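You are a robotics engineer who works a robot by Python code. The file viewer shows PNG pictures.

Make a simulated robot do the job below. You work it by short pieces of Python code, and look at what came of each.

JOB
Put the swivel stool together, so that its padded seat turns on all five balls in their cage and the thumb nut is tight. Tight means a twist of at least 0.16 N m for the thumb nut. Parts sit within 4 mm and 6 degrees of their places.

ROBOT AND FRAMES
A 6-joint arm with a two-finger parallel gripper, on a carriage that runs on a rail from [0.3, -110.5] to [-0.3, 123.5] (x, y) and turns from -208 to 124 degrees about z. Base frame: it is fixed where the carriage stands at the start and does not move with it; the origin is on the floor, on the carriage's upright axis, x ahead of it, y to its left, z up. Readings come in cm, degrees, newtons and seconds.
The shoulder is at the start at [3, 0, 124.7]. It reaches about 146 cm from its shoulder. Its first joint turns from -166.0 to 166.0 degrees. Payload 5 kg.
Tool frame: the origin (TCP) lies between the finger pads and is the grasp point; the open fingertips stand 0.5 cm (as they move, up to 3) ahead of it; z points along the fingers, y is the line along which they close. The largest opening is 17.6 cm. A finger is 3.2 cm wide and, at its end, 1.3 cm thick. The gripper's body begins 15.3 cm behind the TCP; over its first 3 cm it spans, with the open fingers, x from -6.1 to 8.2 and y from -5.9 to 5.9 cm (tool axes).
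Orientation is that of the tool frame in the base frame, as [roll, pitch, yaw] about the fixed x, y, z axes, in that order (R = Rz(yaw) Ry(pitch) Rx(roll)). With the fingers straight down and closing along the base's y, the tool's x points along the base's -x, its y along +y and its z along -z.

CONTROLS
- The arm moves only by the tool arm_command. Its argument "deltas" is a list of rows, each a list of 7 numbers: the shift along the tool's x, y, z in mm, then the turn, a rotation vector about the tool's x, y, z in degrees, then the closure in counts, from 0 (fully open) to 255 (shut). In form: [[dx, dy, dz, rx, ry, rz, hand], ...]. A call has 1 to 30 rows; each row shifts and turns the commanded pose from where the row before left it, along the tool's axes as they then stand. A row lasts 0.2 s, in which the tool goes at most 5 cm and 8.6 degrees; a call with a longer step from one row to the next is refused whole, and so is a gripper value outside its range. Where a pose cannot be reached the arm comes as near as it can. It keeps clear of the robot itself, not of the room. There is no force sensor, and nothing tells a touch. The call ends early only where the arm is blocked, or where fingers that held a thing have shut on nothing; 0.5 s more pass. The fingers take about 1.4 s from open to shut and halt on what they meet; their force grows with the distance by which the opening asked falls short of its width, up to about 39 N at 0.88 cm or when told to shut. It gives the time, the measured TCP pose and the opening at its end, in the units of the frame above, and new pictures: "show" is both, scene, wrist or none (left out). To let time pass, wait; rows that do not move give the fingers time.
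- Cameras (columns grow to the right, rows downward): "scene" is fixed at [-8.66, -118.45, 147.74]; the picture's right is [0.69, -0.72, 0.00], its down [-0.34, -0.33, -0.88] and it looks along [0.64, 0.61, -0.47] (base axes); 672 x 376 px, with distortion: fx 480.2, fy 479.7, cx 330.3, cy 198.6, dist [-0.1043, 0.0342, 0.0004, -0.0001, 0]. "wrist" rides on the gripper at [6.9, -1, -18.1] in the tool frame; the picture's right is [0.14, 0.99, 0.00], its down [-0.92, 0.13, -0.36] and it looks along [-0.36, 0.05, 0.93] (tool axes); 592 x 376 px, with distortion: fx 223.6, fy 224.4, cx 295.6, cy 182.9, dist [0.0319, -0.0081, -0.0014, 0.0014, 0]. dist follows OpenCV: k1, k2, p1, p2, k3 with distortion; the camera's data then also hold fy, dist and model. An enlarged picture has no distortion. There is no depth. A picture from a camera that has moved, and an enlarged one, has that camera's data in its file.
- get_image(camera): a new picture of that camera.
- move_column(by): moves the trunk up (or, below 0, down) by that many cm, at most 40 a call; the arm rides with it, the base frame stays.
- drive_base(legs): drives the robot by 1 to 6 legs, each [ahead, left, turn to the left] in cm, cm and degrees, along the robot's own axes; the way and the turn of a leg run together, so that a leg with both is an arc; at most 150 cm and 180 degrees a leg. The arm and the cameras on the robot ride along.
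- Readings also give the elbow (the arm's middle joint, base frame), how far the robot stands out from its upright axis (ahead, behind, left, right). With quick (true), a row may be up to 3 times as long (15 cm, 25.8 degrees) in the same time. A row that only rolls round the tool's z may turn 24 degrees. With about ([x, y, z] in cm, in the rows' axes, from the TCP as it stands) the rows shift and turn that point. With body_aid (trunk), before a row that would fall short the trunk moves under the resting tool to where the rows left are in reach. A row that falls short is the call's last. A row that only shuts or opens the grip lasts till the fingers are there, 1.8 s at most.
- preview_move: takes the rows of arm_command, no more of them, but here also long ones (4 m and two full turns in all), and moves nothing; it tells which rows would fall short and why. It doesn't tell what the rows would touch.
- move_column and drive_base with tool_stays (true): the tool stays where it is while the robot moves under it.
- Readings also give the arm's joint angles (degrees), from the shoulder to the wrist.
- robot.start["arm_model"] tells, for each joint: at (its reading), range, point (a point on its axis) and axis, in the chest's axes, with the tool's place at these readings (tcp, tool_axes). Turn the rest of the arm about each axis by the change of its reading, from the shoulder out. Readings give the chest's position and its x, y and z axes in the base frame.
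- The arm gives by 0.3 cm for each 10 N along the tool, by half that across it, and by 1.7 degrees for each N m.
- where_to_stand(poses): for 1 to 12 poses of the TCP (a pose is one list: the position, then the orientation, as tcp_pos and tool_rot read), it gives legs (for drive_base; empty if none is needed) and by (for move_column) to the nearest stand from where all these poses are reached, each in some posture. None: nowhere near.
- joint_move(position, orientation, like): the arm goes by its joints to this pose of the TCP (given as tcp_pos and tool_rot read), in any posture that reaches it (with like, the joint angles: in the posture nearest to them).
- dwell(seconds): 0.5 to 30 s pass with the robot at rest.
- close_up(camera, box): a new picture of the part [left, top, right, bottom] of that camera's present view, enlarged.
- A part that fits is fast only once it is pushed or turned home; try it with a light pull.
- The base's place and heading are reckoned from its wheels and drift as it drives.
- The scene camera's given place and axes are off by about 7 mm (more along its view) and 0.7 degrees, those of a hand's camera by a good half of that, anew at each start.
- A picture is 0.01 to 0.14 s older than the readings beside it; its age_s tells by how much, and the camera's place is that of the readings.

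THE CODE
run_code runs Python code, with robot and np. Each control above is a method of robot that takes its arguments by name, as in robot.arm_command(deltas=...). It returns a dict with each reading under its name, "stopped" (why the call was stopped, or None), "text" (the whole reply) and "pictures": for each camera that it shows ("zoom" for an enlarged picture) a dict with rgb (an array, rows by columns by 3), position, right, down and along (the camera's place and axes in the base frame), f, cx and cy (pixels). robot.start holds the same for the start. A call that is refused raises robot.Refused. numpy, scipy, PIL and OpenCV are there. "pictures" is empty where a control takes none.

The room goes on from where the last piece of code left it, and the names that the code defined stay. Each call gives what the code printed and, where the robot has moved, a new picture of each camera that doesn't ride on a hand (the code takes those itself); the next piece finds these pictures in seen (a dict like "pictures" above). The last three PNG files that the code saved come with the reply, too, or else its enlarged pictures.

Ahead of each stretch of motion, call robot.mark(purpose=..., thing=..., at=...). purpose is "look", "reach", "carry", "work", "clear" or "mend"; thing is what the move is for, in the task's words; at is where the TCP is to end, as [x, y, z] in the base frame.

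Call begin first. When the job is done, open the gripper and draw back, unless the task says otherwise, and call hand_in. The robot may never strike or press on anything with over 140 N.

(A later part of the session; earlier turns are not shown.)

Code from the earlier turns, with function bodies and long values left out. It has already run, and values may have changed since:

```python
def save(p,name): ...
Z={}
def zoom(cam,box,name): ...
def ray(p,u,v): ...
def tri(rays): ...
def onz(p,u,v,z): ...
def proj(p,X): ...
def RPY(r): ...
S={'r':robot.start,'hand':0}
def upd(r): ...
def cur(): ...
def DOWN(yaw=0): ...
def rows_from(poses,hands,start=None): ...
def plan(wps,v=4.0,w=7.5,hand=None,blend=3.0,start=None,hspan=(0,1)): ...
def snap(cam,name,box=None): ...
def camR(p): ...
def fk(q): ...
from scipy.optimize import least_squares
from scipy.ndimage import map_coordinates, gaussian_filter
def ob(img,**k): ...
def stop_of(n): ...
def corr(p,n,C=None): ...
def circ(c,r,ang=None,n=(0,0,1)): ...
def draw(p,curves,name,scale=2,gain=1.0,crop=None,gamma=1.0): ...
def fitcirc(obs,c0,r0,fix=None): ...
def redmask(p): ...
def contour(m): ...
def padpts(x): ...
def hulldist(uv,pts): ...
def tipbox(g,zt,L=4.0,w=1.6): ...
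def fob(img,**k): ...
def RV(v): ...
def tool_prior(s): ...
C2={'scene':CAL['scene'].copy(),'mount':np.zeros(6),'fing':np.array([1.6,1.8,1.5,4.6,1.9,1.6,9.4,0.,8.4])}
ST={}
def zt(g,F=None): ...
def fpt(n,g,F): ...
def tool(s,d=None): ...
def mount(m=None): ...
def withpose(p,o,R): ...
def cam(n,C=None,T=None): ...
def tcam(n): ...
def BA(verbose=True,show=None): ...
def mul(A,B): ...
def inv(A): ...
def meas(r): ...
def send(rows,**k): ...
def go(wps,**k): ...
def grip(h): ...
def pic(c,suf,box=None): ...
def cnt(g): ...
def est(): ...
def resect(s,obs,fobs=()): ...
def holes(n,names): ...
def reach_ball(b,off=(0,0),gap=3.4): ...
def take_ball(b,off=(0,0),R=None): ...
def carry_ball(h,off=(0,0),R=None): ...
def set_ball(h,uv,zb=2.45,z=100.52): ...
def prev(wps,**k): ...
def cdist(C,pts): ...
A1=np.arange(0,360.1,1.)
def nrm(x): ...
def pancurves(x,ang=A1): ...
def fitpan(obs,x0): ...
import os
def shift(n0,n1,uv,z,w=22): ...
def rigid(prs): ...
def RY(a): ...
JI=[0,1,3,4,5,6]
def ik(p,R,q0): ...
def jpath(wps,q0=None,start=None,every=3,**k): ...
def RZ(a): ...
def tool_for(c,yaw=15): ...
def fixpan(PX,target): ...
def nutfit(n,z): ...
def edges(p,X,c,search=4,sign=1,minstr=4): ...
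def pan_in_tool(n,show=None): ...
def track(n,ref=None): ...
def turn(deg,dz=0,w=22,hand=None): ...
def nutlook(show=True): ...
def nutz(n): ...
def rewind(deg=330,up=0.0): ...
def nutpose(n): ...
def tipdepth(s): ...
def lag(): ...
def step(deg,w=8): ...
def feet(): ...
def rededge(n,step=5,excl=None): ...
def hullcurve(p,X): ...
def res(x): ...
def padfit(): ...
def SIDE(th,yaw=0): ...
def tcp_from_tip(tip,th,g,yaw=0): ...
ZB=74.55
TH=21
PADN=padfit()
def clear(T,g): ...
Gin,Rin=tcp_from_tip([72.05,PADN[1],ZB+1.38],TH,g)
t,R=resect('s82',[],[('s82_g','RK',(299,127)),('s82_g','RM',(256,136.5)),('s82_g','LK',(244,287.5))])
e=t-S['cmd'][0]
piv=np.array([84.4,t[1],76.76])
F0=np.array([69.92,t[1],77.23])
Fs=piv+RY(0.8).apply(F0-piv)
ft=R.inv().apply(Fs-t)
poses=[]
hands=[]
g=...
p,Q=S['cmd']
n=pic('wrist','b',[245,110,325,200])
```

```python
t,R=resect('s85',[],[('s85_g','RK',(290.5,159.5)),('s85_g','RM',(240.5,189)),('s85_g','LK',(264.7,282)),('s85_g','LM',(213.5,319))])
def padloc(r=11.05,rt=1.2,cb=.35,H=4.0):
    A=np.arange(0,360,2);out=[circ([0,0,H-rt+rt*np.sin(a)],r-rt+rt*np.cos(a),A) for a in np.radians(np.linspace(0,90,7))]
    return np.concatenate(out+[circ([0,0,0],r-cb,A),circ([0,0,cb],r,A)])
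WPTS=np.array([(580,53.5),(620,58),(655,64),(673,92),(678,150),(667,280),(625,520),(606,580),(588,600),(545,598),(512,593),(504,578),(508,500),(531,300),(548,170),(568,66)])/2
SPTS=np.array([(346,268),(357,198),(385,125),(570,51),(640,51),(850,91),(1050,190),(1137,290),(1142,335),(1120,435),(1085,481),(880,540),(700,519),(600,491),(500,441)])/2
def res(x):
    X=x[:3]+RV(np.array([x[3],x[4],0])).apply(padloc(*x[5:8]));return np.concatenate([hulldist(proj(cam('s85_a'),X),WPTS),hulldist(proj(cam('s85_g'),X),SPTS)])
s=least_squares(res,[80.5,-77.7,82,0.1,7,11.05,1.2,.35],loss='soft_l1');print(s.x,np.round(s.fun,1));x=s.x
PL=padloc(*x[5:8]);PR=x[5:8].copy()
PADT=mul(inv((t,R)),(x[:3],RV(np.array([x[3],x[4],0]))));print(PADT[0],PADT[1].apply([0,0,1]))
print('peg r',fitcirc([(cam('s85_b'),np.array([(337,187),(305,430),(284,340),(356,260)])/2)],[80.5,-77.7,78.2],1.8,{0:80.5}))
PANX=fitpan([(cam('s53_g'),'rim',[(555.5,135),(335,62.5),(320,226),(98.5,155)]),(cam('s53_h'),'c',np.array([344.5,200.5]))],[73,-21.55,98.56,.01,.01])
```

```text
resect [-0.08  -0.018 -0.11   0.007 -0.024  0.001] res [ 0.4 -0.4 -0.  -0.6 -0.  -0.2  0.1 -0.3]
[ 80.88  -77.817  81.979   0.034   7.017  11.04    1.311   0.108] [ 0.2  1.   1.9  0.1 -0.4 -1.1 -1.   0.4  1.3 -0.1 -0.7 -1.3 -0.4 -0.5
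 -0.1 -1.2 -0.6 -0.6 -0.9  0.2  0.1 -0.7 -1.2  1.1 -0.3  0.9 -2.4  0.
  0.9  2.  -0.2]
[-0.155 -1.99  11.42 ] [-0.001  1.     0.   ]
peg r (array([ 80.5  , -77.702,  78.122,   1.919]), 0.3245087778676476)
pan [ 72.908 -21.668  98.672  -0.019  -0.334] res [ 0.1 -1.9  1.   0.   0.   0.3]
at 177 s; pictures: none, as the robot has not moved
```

```python
PSI=15;PC=np.array([72.97,-21.59,98.62]);U=RZ(PSI).apply([1,0,0])
def padpose(al,uf,zf):
    a=np.radians(al);return PC+U*(uf-11.04*np.cos(a))+[0,0,zf+11.04*np.sin(a)],RZ(PSI)*RY(al)
TF=mul(padpose(10,10.82,0.1),inv(PADT));print(TF[0],TF[1].as_euler('xyz',degrees=True))
p,Q=S['cmd']
WP=[([p[0]-2,p[1]+12,110],SIDE(9,5)),(TF[0]+[0,0,5.5],TF[1]),(TF[0]+[0,0,2.2],TF[1])]
q,c=jpath(WP,v=3,blend=12,every=4)
print(ik(TF[0],TF[1],q),ik(TF[0]+[1.5,0,1],SIDE(40,PSI),q))
robot.mark(purpose='carry',thing='seat pad',at=list(TF[0]))
go(WP,v=3,blend=12)
n=pic('wrist','a',[150,40,450,290]);draw(cam(n),pancurves([*PC,0,0],np.arange(0,360,5)).values(),'a.png',gamma=.5);os.remove(n+'.png')
n=pic('scene','g',[210,92,340,165]);draw(cam(n),pancurves([*PC,0,0],np.arange(0,360,5)).values(),'b.png',gamma=.5);os.remove(n+'.png')
```

```text
[ 62.348 -24.27  104.579] [ 99.996   0.05  104.99 ]
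0 [ 70.  -77.   86.7] [ 66.  78.  83. 110.  75. -72.] step 2 
4 [ 69.2 -71.9  97.1] [ 66.  68.  95. 109.  76. -73.] step 3 
8 [ 68.2 -65.9 105.9] [ 65.  59. 105. 108.  76. -74.] step 3 
12 [ 66.9 -56.8 109.8] [ 63.  53. 115. 108.  77. -79.] step 3 
16 [ 65.3 -45.4 110. ] [ 60.  51. 127. 110.  80. -88.] step 3 
20 [ 63.7 -33.9 110.1] [ 55.  50. 139. 113.  84. -98.] step 3 
24 [ 62.3 -24.3 108.2] [  50.   54.  147.  117.   89. -108.] step 3 
25 [ 62.3 -24.3 106.8] [  50.   55.  146.  117.   90. -109.] step 2 
(array([  49.818,   57.999,    0.   ,  145.473,  116.982,   90.441,
       -111.183]), np.float64(2.268762955282e-11)) (array([ 40.462,  36.855,   0.   , 142.524, 124.103,  49.645, -89.338]), np.float64(2.842170943040401e-14))
s86 t 182.6 tcp [62.42, -24.15, 106.79] [100.1, 0.3, 104.9] gap 3.99 err [0.07 0.12 0.01] [-0.3  0.  -0.1] q [49.6, 55.2, 0.0, 146.4, 117.4, 89.6, -109.6]
at 183 s; pictures: scene, a.png, b.png
```

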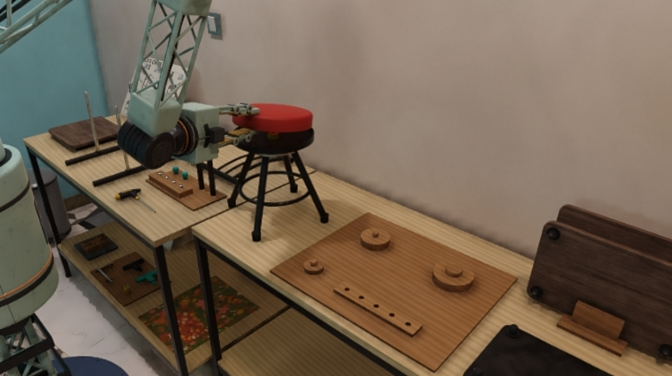

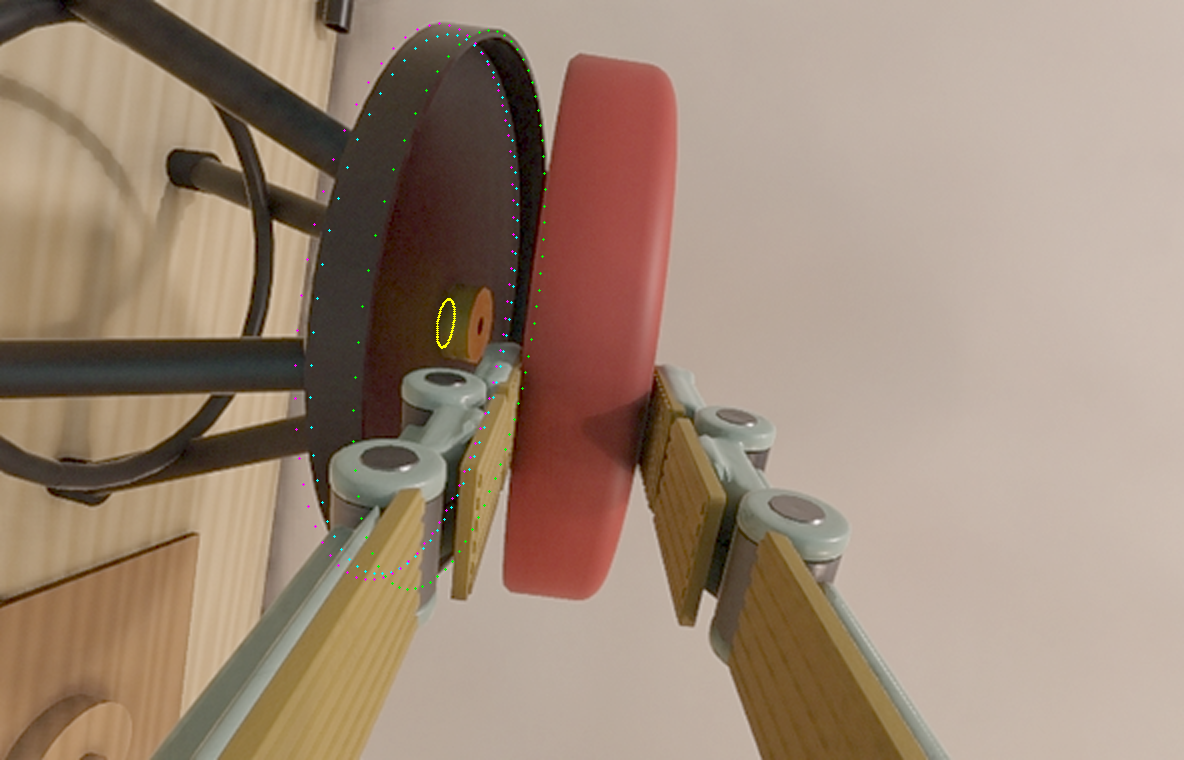

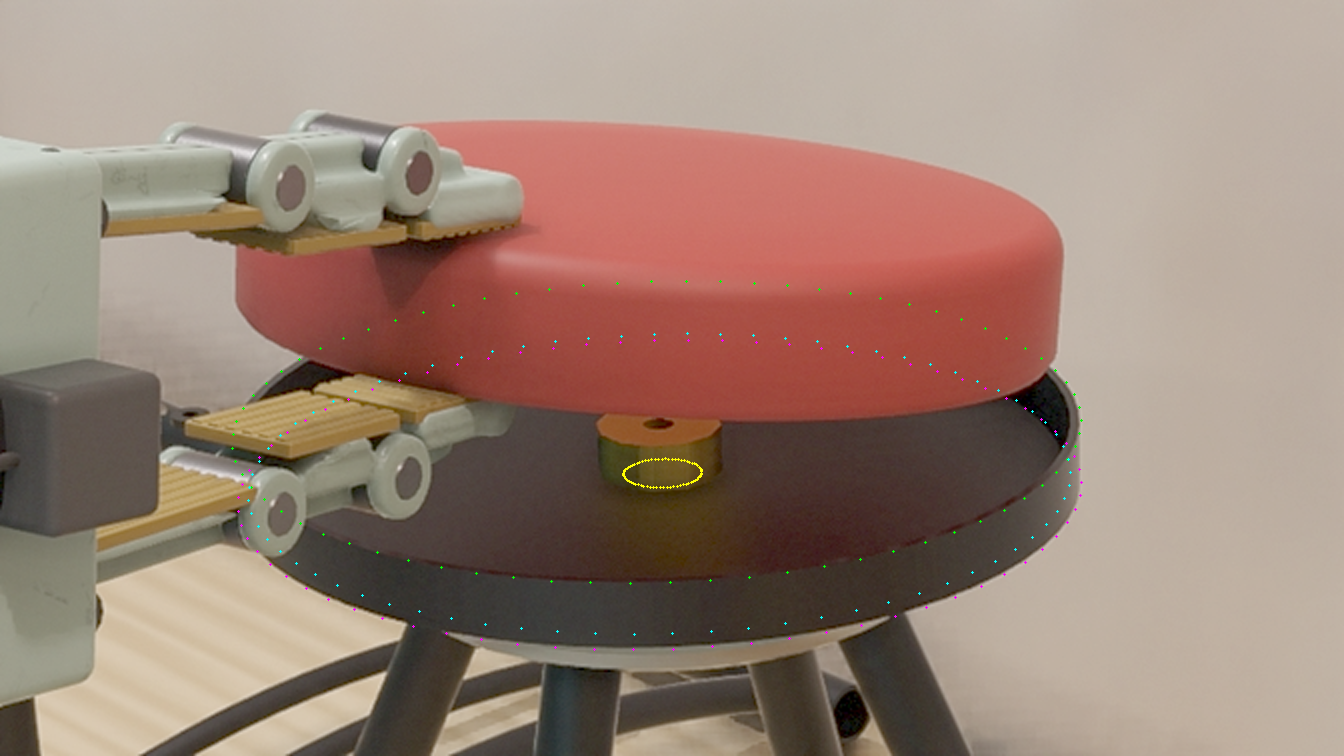

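```python
SP2=np.array([(236,290),(237,260),(300,357),(480,400),(620,415),(780,421),(950,408),(1040,378),(1057,352),(1064,255),(1040,207),(900,157),(720,128),(550,120)])/2
FO=[('RK',(209.5,86.5)),('RM',(145.5,94)),('LK',(204,239.3)),('LM',(140.7,257.5))]
def res(x):
    d=x[:6];T={'s86':tool('s86',d)};cw=cam('s86_a',None,T);cs=cam('s86_g');t,R=T['s86']
    P=mul((t,R),(PADT[0]+x[6:9],PADT[1]));X=P[0]+P[1].apply(PL);C=pancurves(x[9:14]);nt=x[14:17]
    r=[hulldist(proj(cw,X),WPTS)*.7,hulldist(proj(cs,X),SP2)]+[(proj(cs,t+R.apply(fpt(k,3.99,C2['fing'])))[0]-uv) for k,uv in FO]
    r+=[cdist(proj(cw,C['rim']),np.array([(495,28),(546,160),(365,350),(390,210)])/2),cdist(proj(cw,C['floor']),np.array([(520,210)])/2),cdist(proj(cw,C['bot']),np.array([(304,380),(345,135)])/2)*.3]
    r+=[cdist(proj(cs,C['rim']),np.array([(1079,420),(640,581),(280,376)])/2),cdist(proj(cam('s76_g'),C['rim']),[(340,134),(340,366)])]
    r+=[(proj(cw,nt)[0]-[240,162.7])*2,(proj(cs,nt)[0]-[328.7,211.7])*2,(nt[:2]-x[9:11])/.04,x[6:9]/.06,d/np.array([.08,.08,.08,.12,.12,.12]),x[12:14]/.2]
    return np.concatenate(r)
s=least_squares(res,np.r_[np.zeros(9)+.001,PC,.01,.01,PC+[0,0,1.42]],loss='soft_l1');x=s.x;print(x,np.round(s.fun,1))
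ST['s86']=x[:6];PADT=(PADT[0]+x[6:9],PADT[1]);PC=x[9:12].copy();t,R=tool('s86');P=mul((t,R),PADT)
print('pad',P[0],(RZ(-PSI)*P[1]).as_rotvec(degrees=True),'want',padpose(10,10.85,0.08)[0],'e',t-S['cmd'][0])
```

```text
[ -0.119   0.017  -0.183  -0.018  -0.152  -0.029   0.017   0.018   0.011
  73.058 -21.444  98.602  -0.35    0.035  73.04  -21.432  99.989] [-0.   0.6  1.1 -0.2 -0.5 -0.9 -0.8  0.2  0.9  0.1 -0.3 -0.7 -0.1 -0.1
  0.2 -0.7 -0.4 -0.6  1.   1.2  0.6  0.4 -0.6 -1.6 -0.3  0.1  1.7  0.3
  1.2 -0.1 -0.   0.1 -0.3  0.3  0.5 -0.3  0.6 -0.2  0.1  0.2  0.4 -0.5
  0.7  0.1  0.5  0.3  1.3 -2.  -0.3 -8.6 -0.6 -0.   0.4 -0.3 -0.4  0.3
  0.3  0.3  0.2 -1.5  0.2 -2.3 -0.2 -1.3 -0.2 -1.7  0.2]
pad [ 72.933 -21.437 102.69 ] [-0.263 10.004 -0.085] want [ 73.036 -21.45  100.599] e [-0.003  0.176 -0.163]
at 183 s; pictures: none, as the robot has not moved
```

```python
d=padpose(10,10.85,0.08)[0]-P[0];p,Q=S['cmd']
go([(p+[d[0],d[1],-0.5],Q),(p+d,Q)],v=0.45,blend=0)
n=pic('wrist','a',[150,30,450,290]);draw(cam(n),[],'a.png',gamma=.45);os.remove(n+'.png')
n=pic('scene','g',[210,92,340,165]);draw(cam(n),pancurves([*PC,0,0],np.arange(0,360,5)).values(),'b.png',gamma=.5);os.remove(n+'.png')
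```

```text
s87 t 184.2 tcp [62.31, -24.27, 104.82] [100.1, 0.3, 104.9] gap 3.99 err [-0.14  0.01  0.13] [-0.3  0.  -0.1] q [49.7, 57.7, 0.0, 145.6, 117.2, 90.4, -111.2]
at 184 s; pictures: scene, a.png, b.png
```

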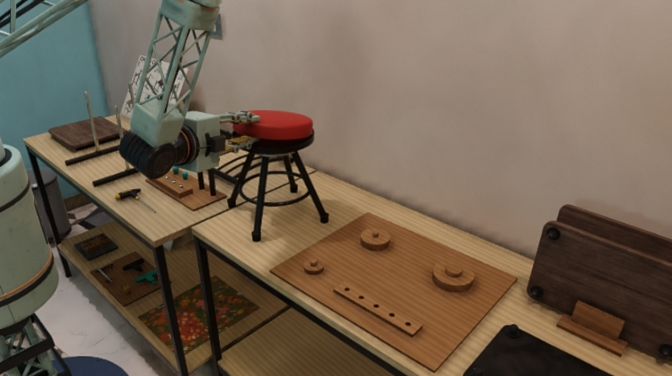

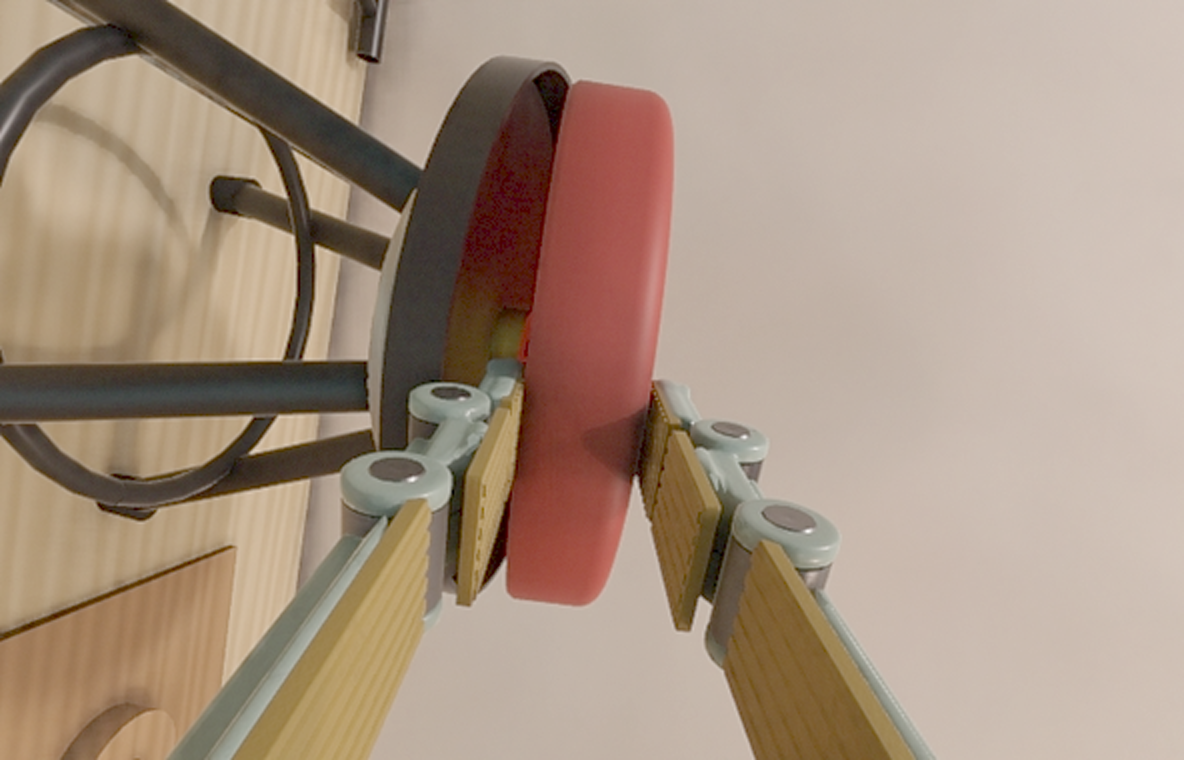

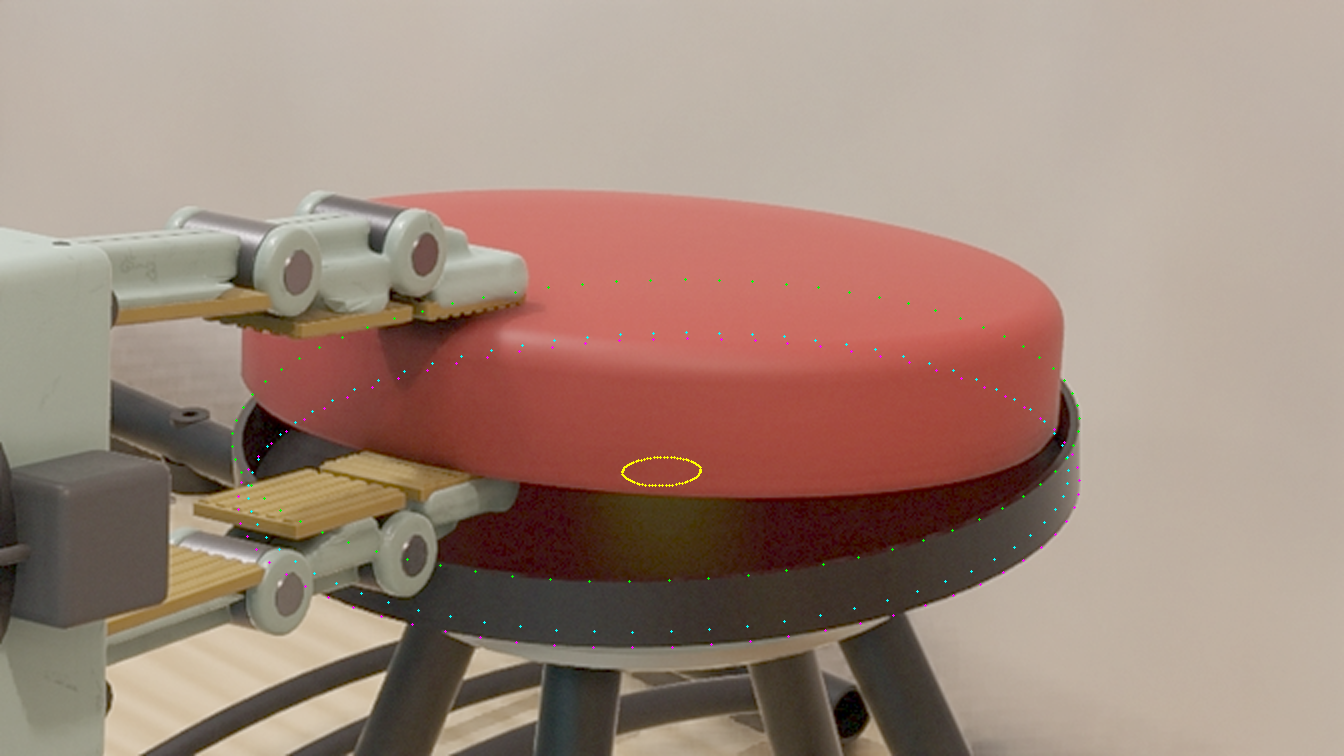

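```python
t,R=resect('s87',[],[('s87_g','RK',(212.7,127.3)),('s87_g','RM',(149,135.7)),('s87_g','LK',(207.3,277.7)),('s87_g','LM',(144,296.5))]);e=t-S['cmd'][0];P=mul((t,R),PADT)
print('pad',P[0],'want',padpose(10,10.85,0.08)[0],e)
def uz(X): X=np.array(X)-PC;return np.round([X@U,X[2]],2).tolist()
def fing(T,g):
    t,R=T;z=zt(g);return [uz(t+R.apply([0,-g/2-a,z-b])) for a,b in[(0,0),(1.33,.55),(1.9,1.5),(2.15,2.6),(2.3,3.3)]]
DD=2.5;Cn=t+R.apply([0,-2.0,zt(4)-DD]);print('corner',uz(Cn),fing((t,R),3.99))
Q0=S['cmd'][1];ax=RZ(PSI).apply([0,1,0]);poses=[];hands=[];q=np.array(S['r']['joint angles'])
for s in np.cumsum([.5]+[1]*9+[.5])/10:
    g=4.35+(7.2-4.35)*s;Q=RV(ax*30*s)*Q0;T=(Cn-Q.apply([0,-g/2,zt(g)-DD]),Q);poses.append((T[0]-e,Q));hands.append(cnt(g));q,_=ik(*T,q);print(fing(T,g),np.round(q[JI]))
assert np.abs(P[0]-padpose(10,10.85,0.08)[0]).max()<0.25
robot.mark(purpose='carry',thing='seat pad',at=list(poses[-1][0]))
grip(int(cnt(4.35)))
send(rows_from(poses,hands,S['cmd']))
n=pic('wrist','a',[190,30,490,290]);draw(cam(n),[],'a.png',gamma=.45);os.remove(n+'.png')
n=pic('scene','g',[210,92,340,165]);X=P[0]+P[1].apply(PL);draw(cam(n),[hullcurve(cam(n),X),pancurves([*PC,0,0],np.arange(0,360,5))['rim']],'b.png',gamma=.5);os.remove(n+'.png')
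```

```text
resect [-0.106  0.003 -0.162  0.019 -0.012 -0.018] res [ 0.  -0.8  0.1 -0.4  0.1 -0.7  0.6 -0.2]
pad [ 72.837 -21.566 100.721] want [ 73.036 -21.45  100.599] [-0.193  0.05  -0.022]
corner [-11.03, 4.01] [[-8.56, 3.58], [-9.34, 2.36], [-10.37, 1.97], [-11.5, 1.92], [-12.22, 1.89]]
[[-8.58, 3.51], [-9.38, 2.32], [-10.43, 1.95], [-11.55, 1.92], [-12.27, 1.92]] [  50.   57.  146.  118.   89. -110.]
[[-8.61, 3.38], [-9.47, 2.23], [-10.53, 1.92], [-11.66, 1.95], [-12.38, 1.98]] [  49.   54.  146.  119.   85. -108.]
[[-8.64, 3.26], [-9.57, 2.16], [-10.64, 1.9], [-11.77, 1.99], [-12.48, 2.06]] [  48.   52.  146.  121.   81. -106.]
[[-8.68, 3.13], [-9.67, 2.08], [-10.76, 1.88], [-11.87, 2.03], [-12.58, 2.14]] [  47.   50.  146.  122.   77. -104.]
[[-8.73, 3.01], [-9.77, 2.01], [-10.87, 1.87], [-11.98, 2.08], [-12.68, 2.22]] [  46.   47.  146.  123.   73. -102.]
[[-8.79, 2.89], [-9.87, 1.95], [-10.98, 1.86], [-12.08, 2.13], [-12.77, 2.31]] [  45.   45.  146.  124.   69. -100.]
[[-8.85, 2.78], [-9.98, 1.89], [-11.09, 1.86], [-12.17, 2.19], [-12.86, 2.4]] [ 44.  43. 145. 125.  65. -98.]
[[-8.92, 2.67], [-10.1, 1.84], [-11.2, 1.87], [-12.27, 2.25], [-12.94, 2.5]] [ 43.  41. 145. 125.  61. -96.]
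[[-8.99, 2.56], [-10.21, 1.79], [-11.32, 1.88], [-12.36, 2.32], [-13.01, 2.6]] [ 42.  39. 144. 125.  56. -93.]
[[-9.07, 2.45], [-10.33, 1.76], [-11.43, 1.9], [-12.44, 2.39], [-13.08, 2.71]] [ 40.  38. 143. 125.  52. -91.]
[[-9.11, 2.4], [-10.39, 1.74], [-11.48, 1.91], [-12.49, 2.43], [-13.12, 2.76]] [ 40.  37. 143. 125.  50. -89.]
s88 t 185.0 tcp [62.31, -24.26, 104.83] [100.2, 0.2, 104.9] gap 4.44 err [-0.14  0.02  0.14] [-0.2  0.2 -0.1] q [49.7, 57.6, 0.0, 145.6, 117.3, 90.2, -111.1]
s89 t 187.8 tcp [64.39, -23.77, 105.7] [130.0, 0.2, 104.8] gap 7.08 err [-0.1  -0.03  0.03] [-0.1 -0.  -0.2] q [39.4, 36.7, 0.0, 142.5, 125.3, 49.5, -89.3]
at 188 s; pictures: scene, a.png, b.png
```

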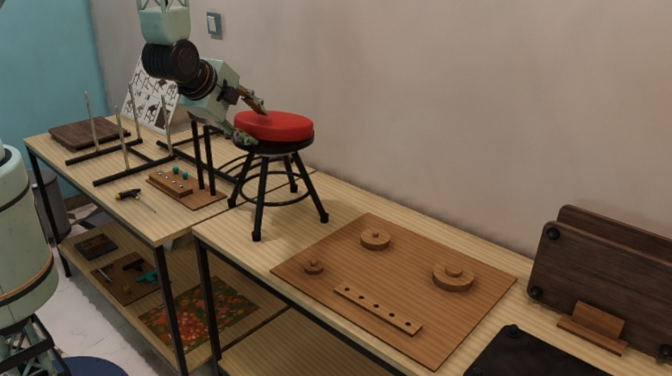

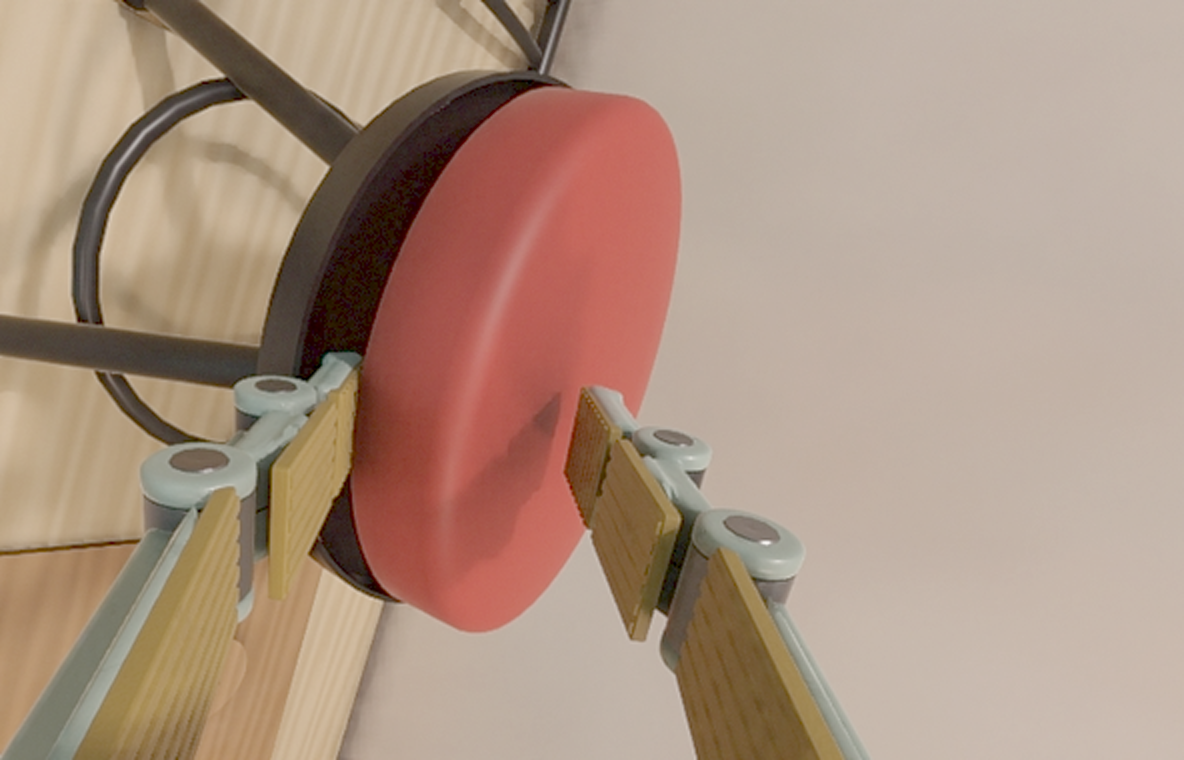

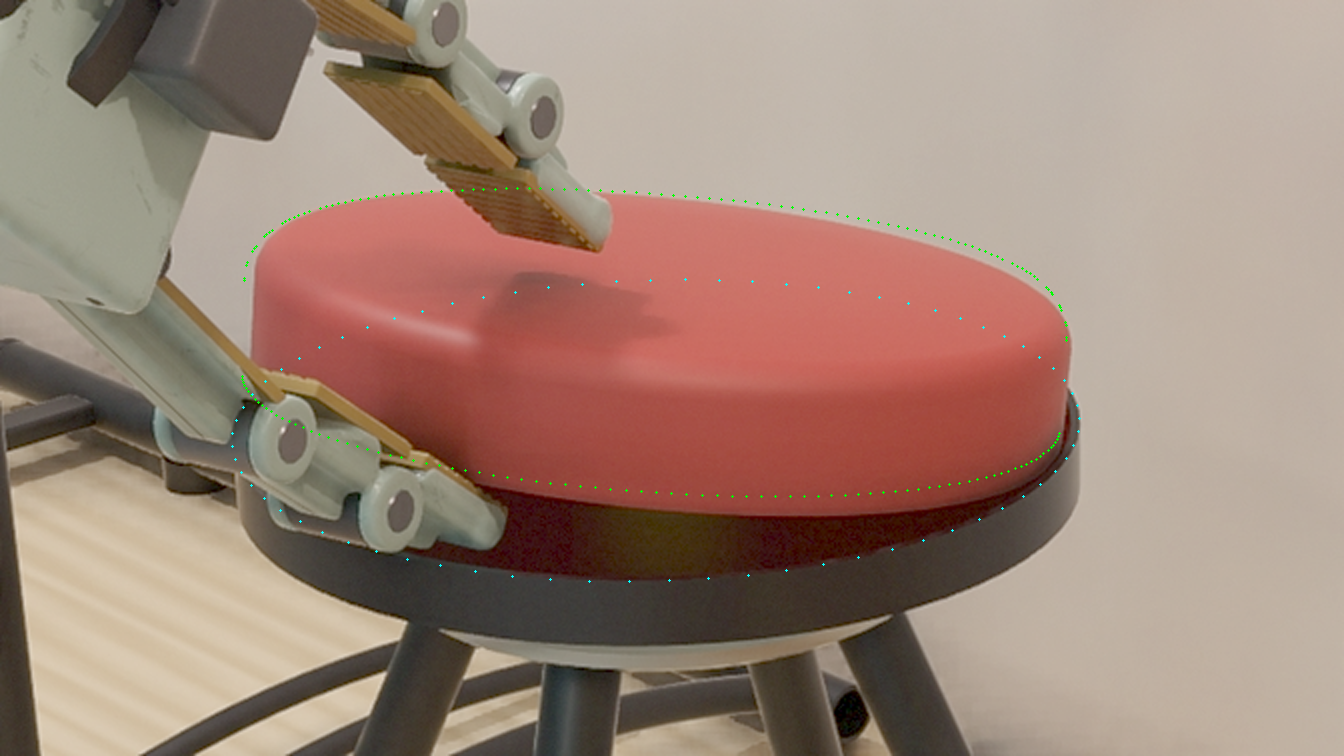

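```python
t,R=resect('s89',[],[('s89_g','RK',(271,59)),('s89_g','RM',(222.5,12)),('s89_g','LK',(200,256)),('s89_g','LM',(146.5,221))]);e=t-S['cmd'][0];print(fing((t,R),7.08),e)
def fitpad(obs,x0):
    def res(x):
        X=x[:3]+(RZ(PSI)*RV(np.array([x[3],x[4],0]))).apply(PL);return np.concatenate([hulldist(proj(cam(n),X),np.array(c)/2) for n,c in obs])
    s=least_squares(res,x0,loss='soft_l1');print('pad u,v,z',RZ(-PSI).apply(s.x[:3]-PC),'tilt',s.x[3:],np.round(s.fun,1));return s.x
XP=fitpad([('s89_a',[(560,86),(630,96),(672,135),(682,200),(662,360),(530,603),(475,632),(420,614),(370,570),(385,295),(440,175),(490,115)]),('s89_g',[(253,290),(280,225),(420,192),(700,201),(900,230),(1040,293),(1071,345),(1066,410),(950,504),(780,516),(600,503)])],[73,-21.5,100.6,.1,10])
p,Q=S['cmd'];tip=fing((t,R),7.08)[0]
W=[(p-U*(tip[0]+10.0)+[0,0,2.55-tip[1]],Q),(p-U*(tip[0]+11.75)+[0,0,2.6-tip[1]],Q)]
q,_=jpath(W,v=0.25,blend=0,every=4);assert q[3]<146.8
robot.mark(purpose='carry',thing='seat pad',at=list(W[-1][0]))
go(W,v=0.25,blend=0)
n=pic('wrist','a',[190,30,490,290]);draw(cam(n),[],'a.png',gamma=.45);os.remove(n+'.png')
n=pic('scene','g',[210,92,340,165]);X=PC+PL;draw(cam(n),[hullcurve(cam(n),X),pancurves([*PC,0,0],np.arange(0,360,5))['rim']],'b.png',gamma=.5);os.remove(n+'.png')
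```

```text
resect [-0.149  0.063 -0.104  0.006 -0.025 -0.016] res [ 0.5 -0.2  0.2  0.1  0.7 -0.8  0.3 -0.6]
[[-9.06, 2.4], [-10.34, 1.74], [-11.43, 1.91], [-12.43, 2.43], [-13.07, 2.77]] [-0.182  0.05  -0.064]
pad u,v,z [0.095 0.003 1.802] tilt [ 1.93  10.011] [ 0.3 -0.1  0.1 -0.1  3.2 -1.   0.2  1.5 -0.7 -1.2 -0.3 -0.5  0.1  0.5
 -2.2 -2.1  1.6 -0.3 -0.3  0.  -0.9  0.6  0.9]
0 [ 64.4 -23.8 105.7] [ 40.  37. 142. 125.  50. -89.] step 0 
4 [ 63.4 -24.  105.8] [ 41.  36. 143. 124.  50. -90.] step 0 
8 [ 62.5 -24.3 105.9] [ 42.  36. 144. 124.  50. -90.] step 0 
11 [ 61.9 -24.4 105.9] [ 42.  36. 144. 123.  50. -91.] step 0 
s90 t 190.7 tcp [61.78, -24.22, 105.97] [130.0, 0.2, 104.7] gap 7.05 err [-0.11  0.22  0.1 ] [-0.1 -0.  -0.3] q [42.1, 36.2, 0.0, 144.4, 123.7, 50.2, -90.8]
at 191 s; pictures: scene, a.png, b.png
```

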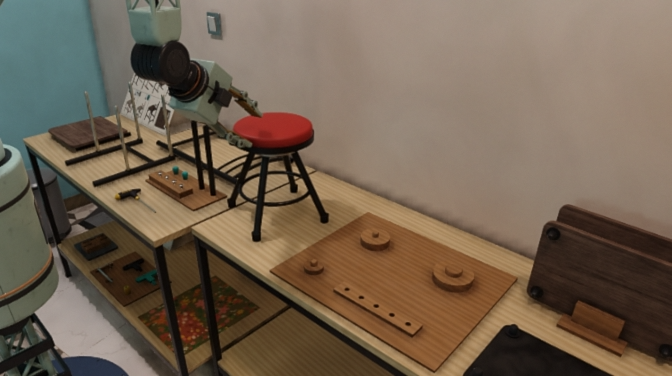

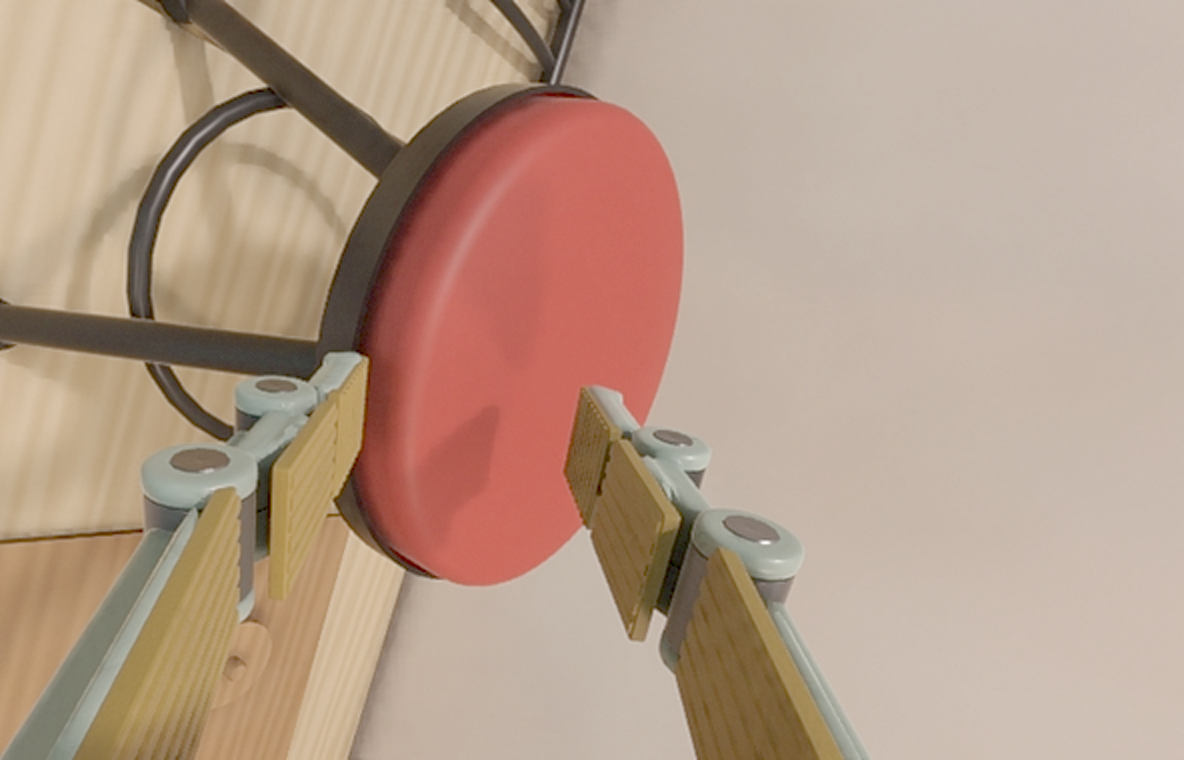

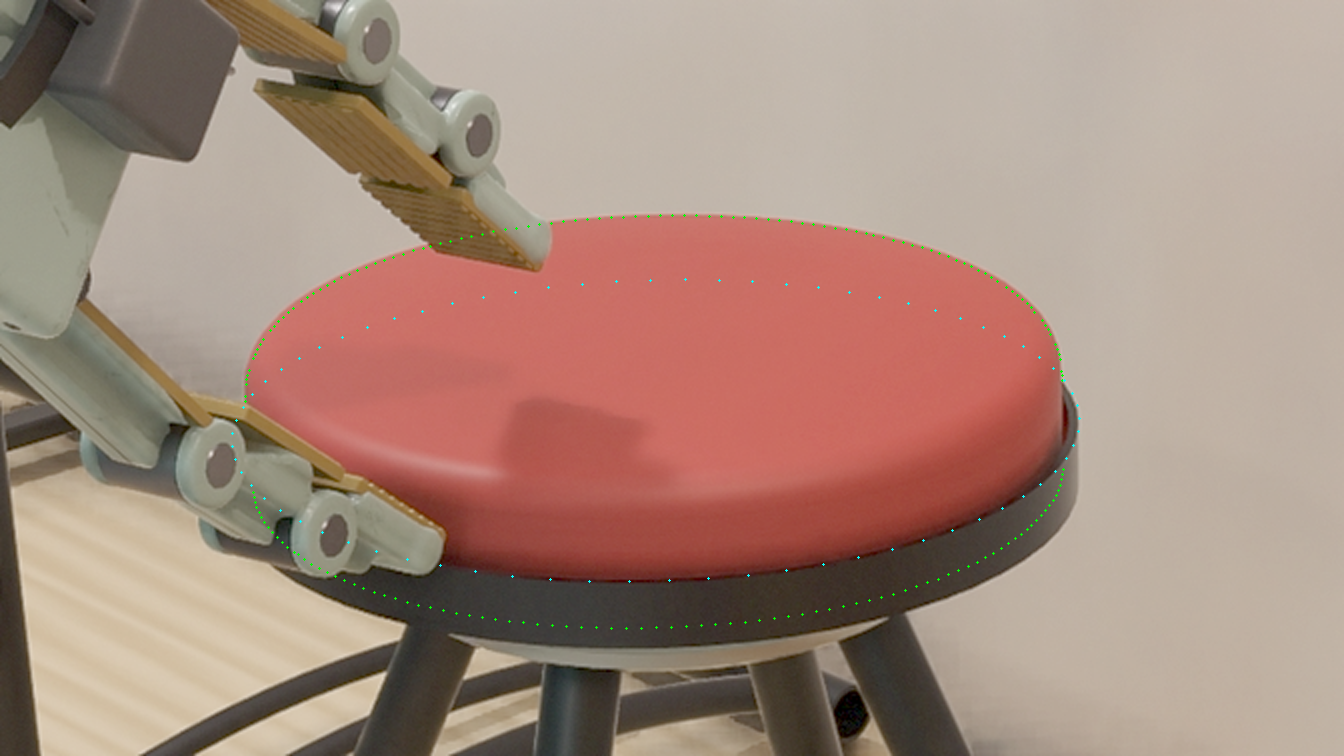

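```python
t,R=resect('s90',[],[('s90_g','RK',(239.7,67.5)),('s90_g','RM',(188.5,20.5)),('s90_g','LK',(166.7,267.7)),('s90_g','LM',(110.5,232.3))])
PW=np.array([(600,99),(650,131),(676,185),(684,240),(668,350),(540,560),(475,586)])/2;PS=np.array([(245,385),(290,308),(380,259),(560,222),(680,214),(800,221),(930,250),(1020,298),(1061,365)])/2
FO=[('RK',(239.7,67.5)),('RM',(188.5,20.5)),('LK',(166.7,267.7)),('LM',(110.5,232.3))]
def snapedge(n,pts,cen):
    g=gaussian_filter(Z[n]['rgb'][...,1].astype(float),.6);out=[];s=np.arange(-3,3.01,.1)
    for q in pts:
        m=q-cen;m/=np.linalg.norm(m);v=map_coordinates(g,(q+np.outer(s,m))[:,::-1].T,order=3);out.append(q+m*s[np.argmax(np.gradient(v))])
    return np.array(out)
PW=snapedge('s90_a',PW,np.array([265,170.]));PS=snapedge('s90_g',PS,np.array([327,200.]))
BW=snapedge('s90_a',np.array([(319,335),(345,245),(420,128),(470,95)])/2,np.array([265,170.]));BS=snapedge('s90_g',np.array([(380,615),(960,590),(1040,545)])/2,np.array([327,200.]))
def res(x):
    T={'s90':tool('s90',x[:6])};cw=cam('s90_a',None,T);cs=cam('s90_g');t,R=T['s90'];X=x[6:9]+RV(np.array([x[9],x[10],0])).apply(PL);C=pancurves(x[11:16]);n=nrm(x[11:16]);bot=circ(x[11:14]-.25*n,11.48,A1,n)
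    r=[hulldist(proj(cw,X),PW),hulldist(proj(cs,X),PS)]+[(proj(cs,t+R.apply(fpt(k,7.05,C2['fing'])))[0]-uv) for k,uv in FO]
    r+=[cdist(proj(cw,bot),BW),cdist(proj(cs,bot),BS),cdist(proj(cs,C['rim']),np.array([(1079,420),(640,583)])/2),x[:6]/np.array([.08,.08,.08,.12,.12,.12]),x[14:16]/.3]
    return np.concatenate(r)
s=least_squares(res,np.r_[ST['s90'],PC,.01,.01,PC,.01,.01],loss='soft_l1');x=s.x;print('pad',x[6:11],'pan',x[11:16],'diff',x[6:9]-x[11:14],np.abs(s.fun).max())
feet()
```

```text
resect [-0.07  -0.006 -0.119  0.019 -0.012 -0.011] res [-0.1 -0.1 -0.1 -0.1  0.5 -0.8  0.2 -0.4]
pad [ 73.094 -21.355  98.719  -0.45    0.435] pan [ 73.081 -21.415  98.485  -0.088   0.007] diff [0.013 0.061 0.234] 1.6681359892525658
1.0 [ 59.401 -28.3    74.5  ] [-0.003 -0.     0.   ]
1.0 [ 80.1 -34.9  74.5] [0.004 0.002 0.   ]
at 191 s; pictures: 348_zoom.png
```

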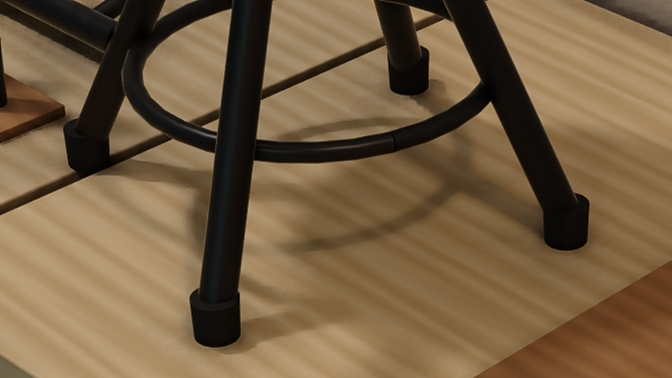

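```python
NB=pic('scene','before',[228,103,318,154]);os.remove(NB+'.png')
p,Q=S['cmd'];RD=DOWN(-90+PSI);top=102.68;zp=top+zt(2.5)
W=[(p-U*0.8+[0,0,4.5],Q),([PC[0],PC[1],110],RD),([PC[0],PC[1],zp+1.0],RD)]
q,_=jpath(W,v=2.5,w=5,blend=3,every=2)
robot.mark(purpose='reach',thing='seat pad',at=[PC[0],PC[1],zp])
go(W,v=2.5,w=5,blend=3,hand=cnt(2.5),hspan=(.15,.7))
robot.mark(purpose='work',thing='seat pad',at=[PC[0],PC[1],zp-0.85])
go([([PC[0],PC[1],zp-0.85],RD)],v=0.45)
n=pic('scene','g',[228,103,318,154]);save(Z[NB],'a.png')
```

```text
0 [ 61.7 -24.5 107. ] [ 42.  35. 144. 122.  50. -89.] step 2 
2 [ 61.8 -24.5 110.3] [ 41.  30. 143. 117.  44. -81.] step 5 
4 [ 64.  -23.9 110.3] [ 35.  27. 137. 109.  30. -65.] step 9 
6 [ 66.2 -23.3 110.2] [ 30.  26. 131.  85.  20. -36.] step 18 
7 [ 67.4 -23.  110.2] [ 27.  26. 127.  63.  18. -12.] step 24 
8 [ 68.5 -22.7 110.1] [ 25.  27. 124.  41.  19.  12.] step 24 
10 [ 70.7 -22.1 110.1] [ 21.  30. 115.  12.  28.  44.] step 13 
12 [ 72.8 -21.5 109.6] [ 17.  33. 107.   0.  39.  58.] step 6 
14 [ 73.1 -21.4 106.6] [ 17.  36. 108.  -0.  37.  58.] step 1 
s91 t 194.3 tcp [72.93, -21.38, 106.62] [-179.8, 0.0, 104.8] gap 2.37 err [-0.13  0.06  0.03] [-0.1  0.2 -0.2] q [17.0, 35.6, 0.0, 107.6, -0.1, 37.0, 58.1]
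s92 t 195.7 tcp [73.09, -21.47, 105.93] [180.0, 0.1, 104.9] gap 2.37 err [ 0.03 -0.03  1.19] [-0.1 -0.  -0.1] q [17.0, 36.2, 0.0, 107.7, 0.0, 36.0, 58.1]
at 196 s; pictures: scene, s92_g.png, a.png
```

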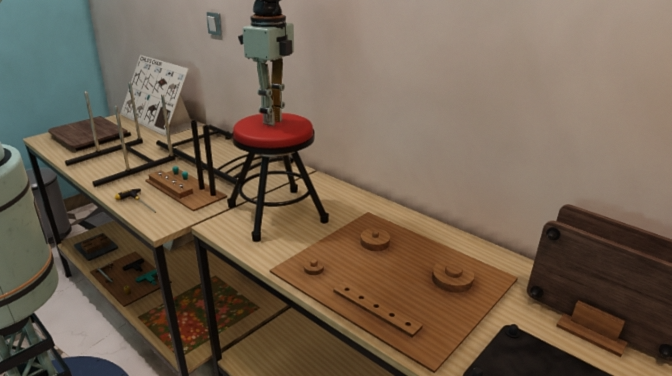

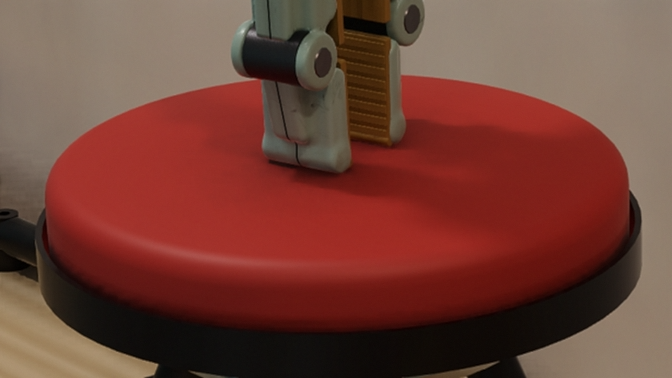

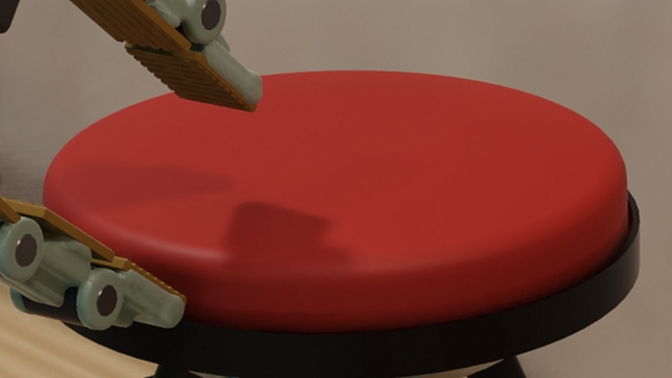

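```python
robot.mark(purpose='clear',thing='seat pad',at=[58,-26,120])
go([([PC[0],PC[1],113],RD),([58,-26,120],RD)],v=2.5,blend=4,hand=0,hspan=(.25,.95))
n=pic('scene','g',[228,103,318,154]);feet();pic('wrist','w');
for uv in[(600,125),(625,250),(70,135)]:
    try: shift(NB,n,uv,101,w=20)
    except Exception as ex: print(ex)
```

```text
s93 t 198.7 tcp [57.91, -25.98, 120.09] [179.9, 0.1, 105.0] gap 17.6 err [-0.09  0.02  0.09] [-0.1 -0.1  0. ] q [25.4, 18.8, 0.0, 118.1, 0.1, 42.8, 49.5]
1.0 [ 59.401 -28.3    74.5  ] [-0.003 -0.001  0.   ]
1.0 [ 80.1 -34.9  74.5] [0.004 0.002 0.   ]
1.0 [ 85.749 -22.865 101.   ] [-0.213 -0.279  0.   ]
1.0 [ 76.666 -33.261 101.   ] [ 0.006 -0.088  0.   ]
1.0 [ 70.064  -8.805 101.   ] [-0.162 -0.339  0.   ]
at 199 s; pictures: scene, s93_g.png, s93_w.png
```

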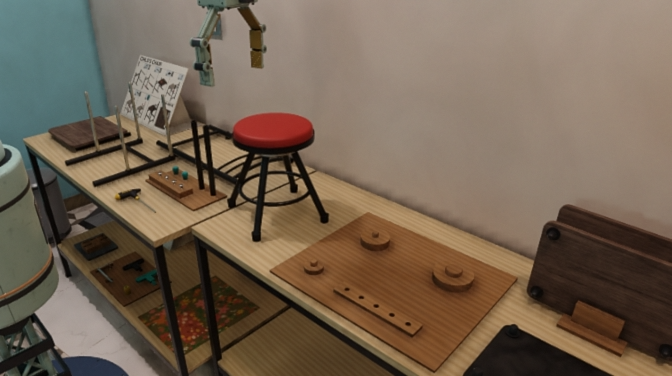

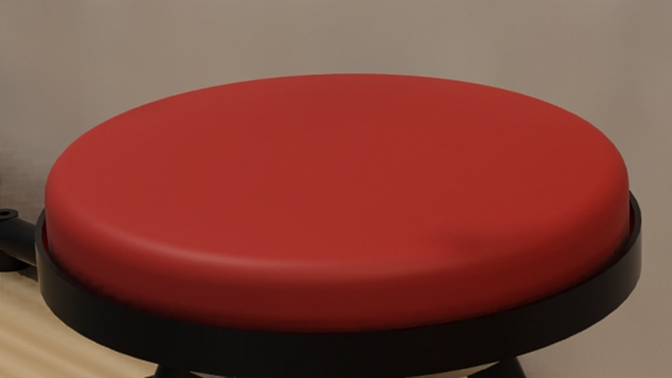

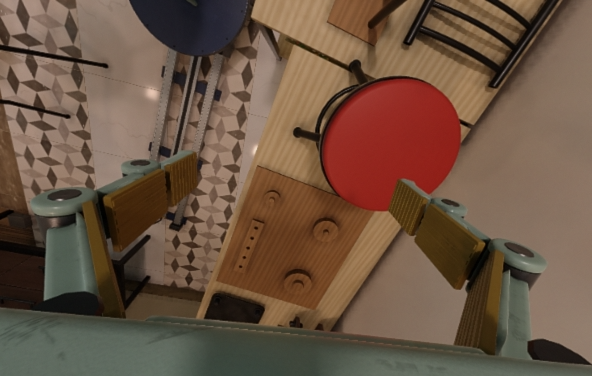

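```python
n='s93_g';cs=cam(n);cen=np.array([338,200.])
PS=snapedge(n,np.array([(45,196),(80,133),(160,95),(260,77),(350,73),(450,79),(540,99),(600,131),(628,180.)]),cen)
nw=pic('wrist','a',[300,60,480,225]);cw=cam(nw);PW=rededge(nw,12);X0=PC+PL;PW=PW[np.abs(hulldist(proj(cw,X0),PW))<4];c=proj(cw,PC+[0,0,3])[0];PW=PW[PW[:,0]>c[0]-20]
def res(x):
    X=x[:3]+RV(np.array([x[3],x[4],0])).apply(PL);return np.concatenate([hulldist(proj(cs,X),PS),(hulldist(proj(cw,X),PW)+.7)*.3])
s=least_squares(res,np.r_[PC,.01,.01],loss='soft_l1');print('pad minus pan floor centre',s.x[:3]-PC,'tilt',s.x[3:])
draw(cs,[hullcurve(cs,X0),pancurves([*PC,0,0],np.arange(0,360,5))['rim']],'a.png',gamma=.6);pic('scene','all',[170,100,560,376]);
```

```text
pad minus pan floor centre [-0.085 -0.148  0.079] tilt [-0.472  0.553]
at 199 s; pictures: s93_a.png, a.png, s93_all.png
```

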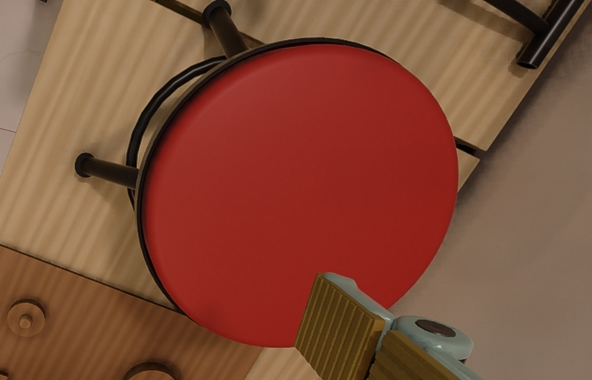

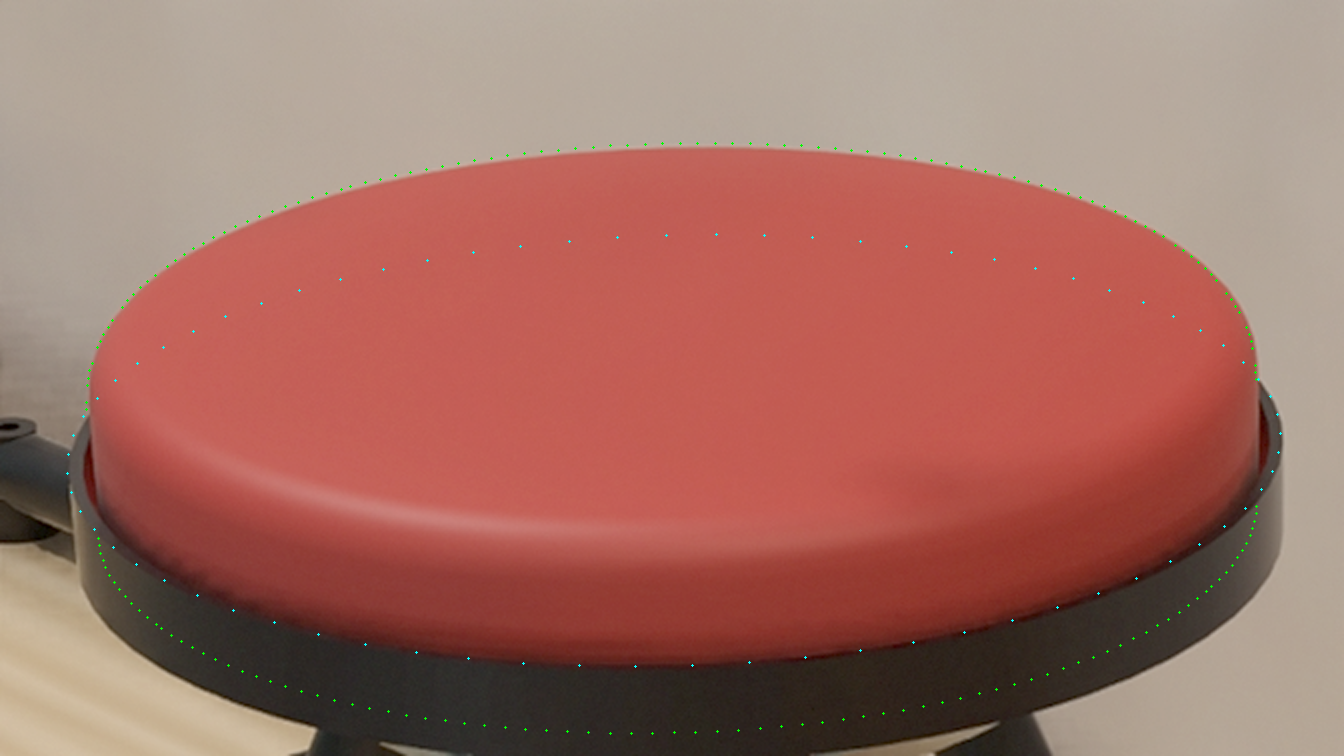

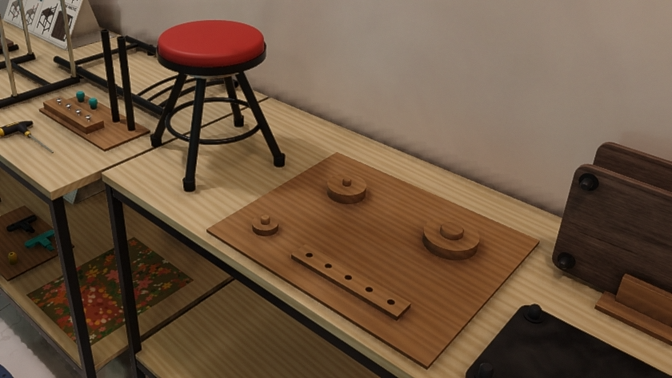

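Request:
hand_in()

```text
Handed in.
```

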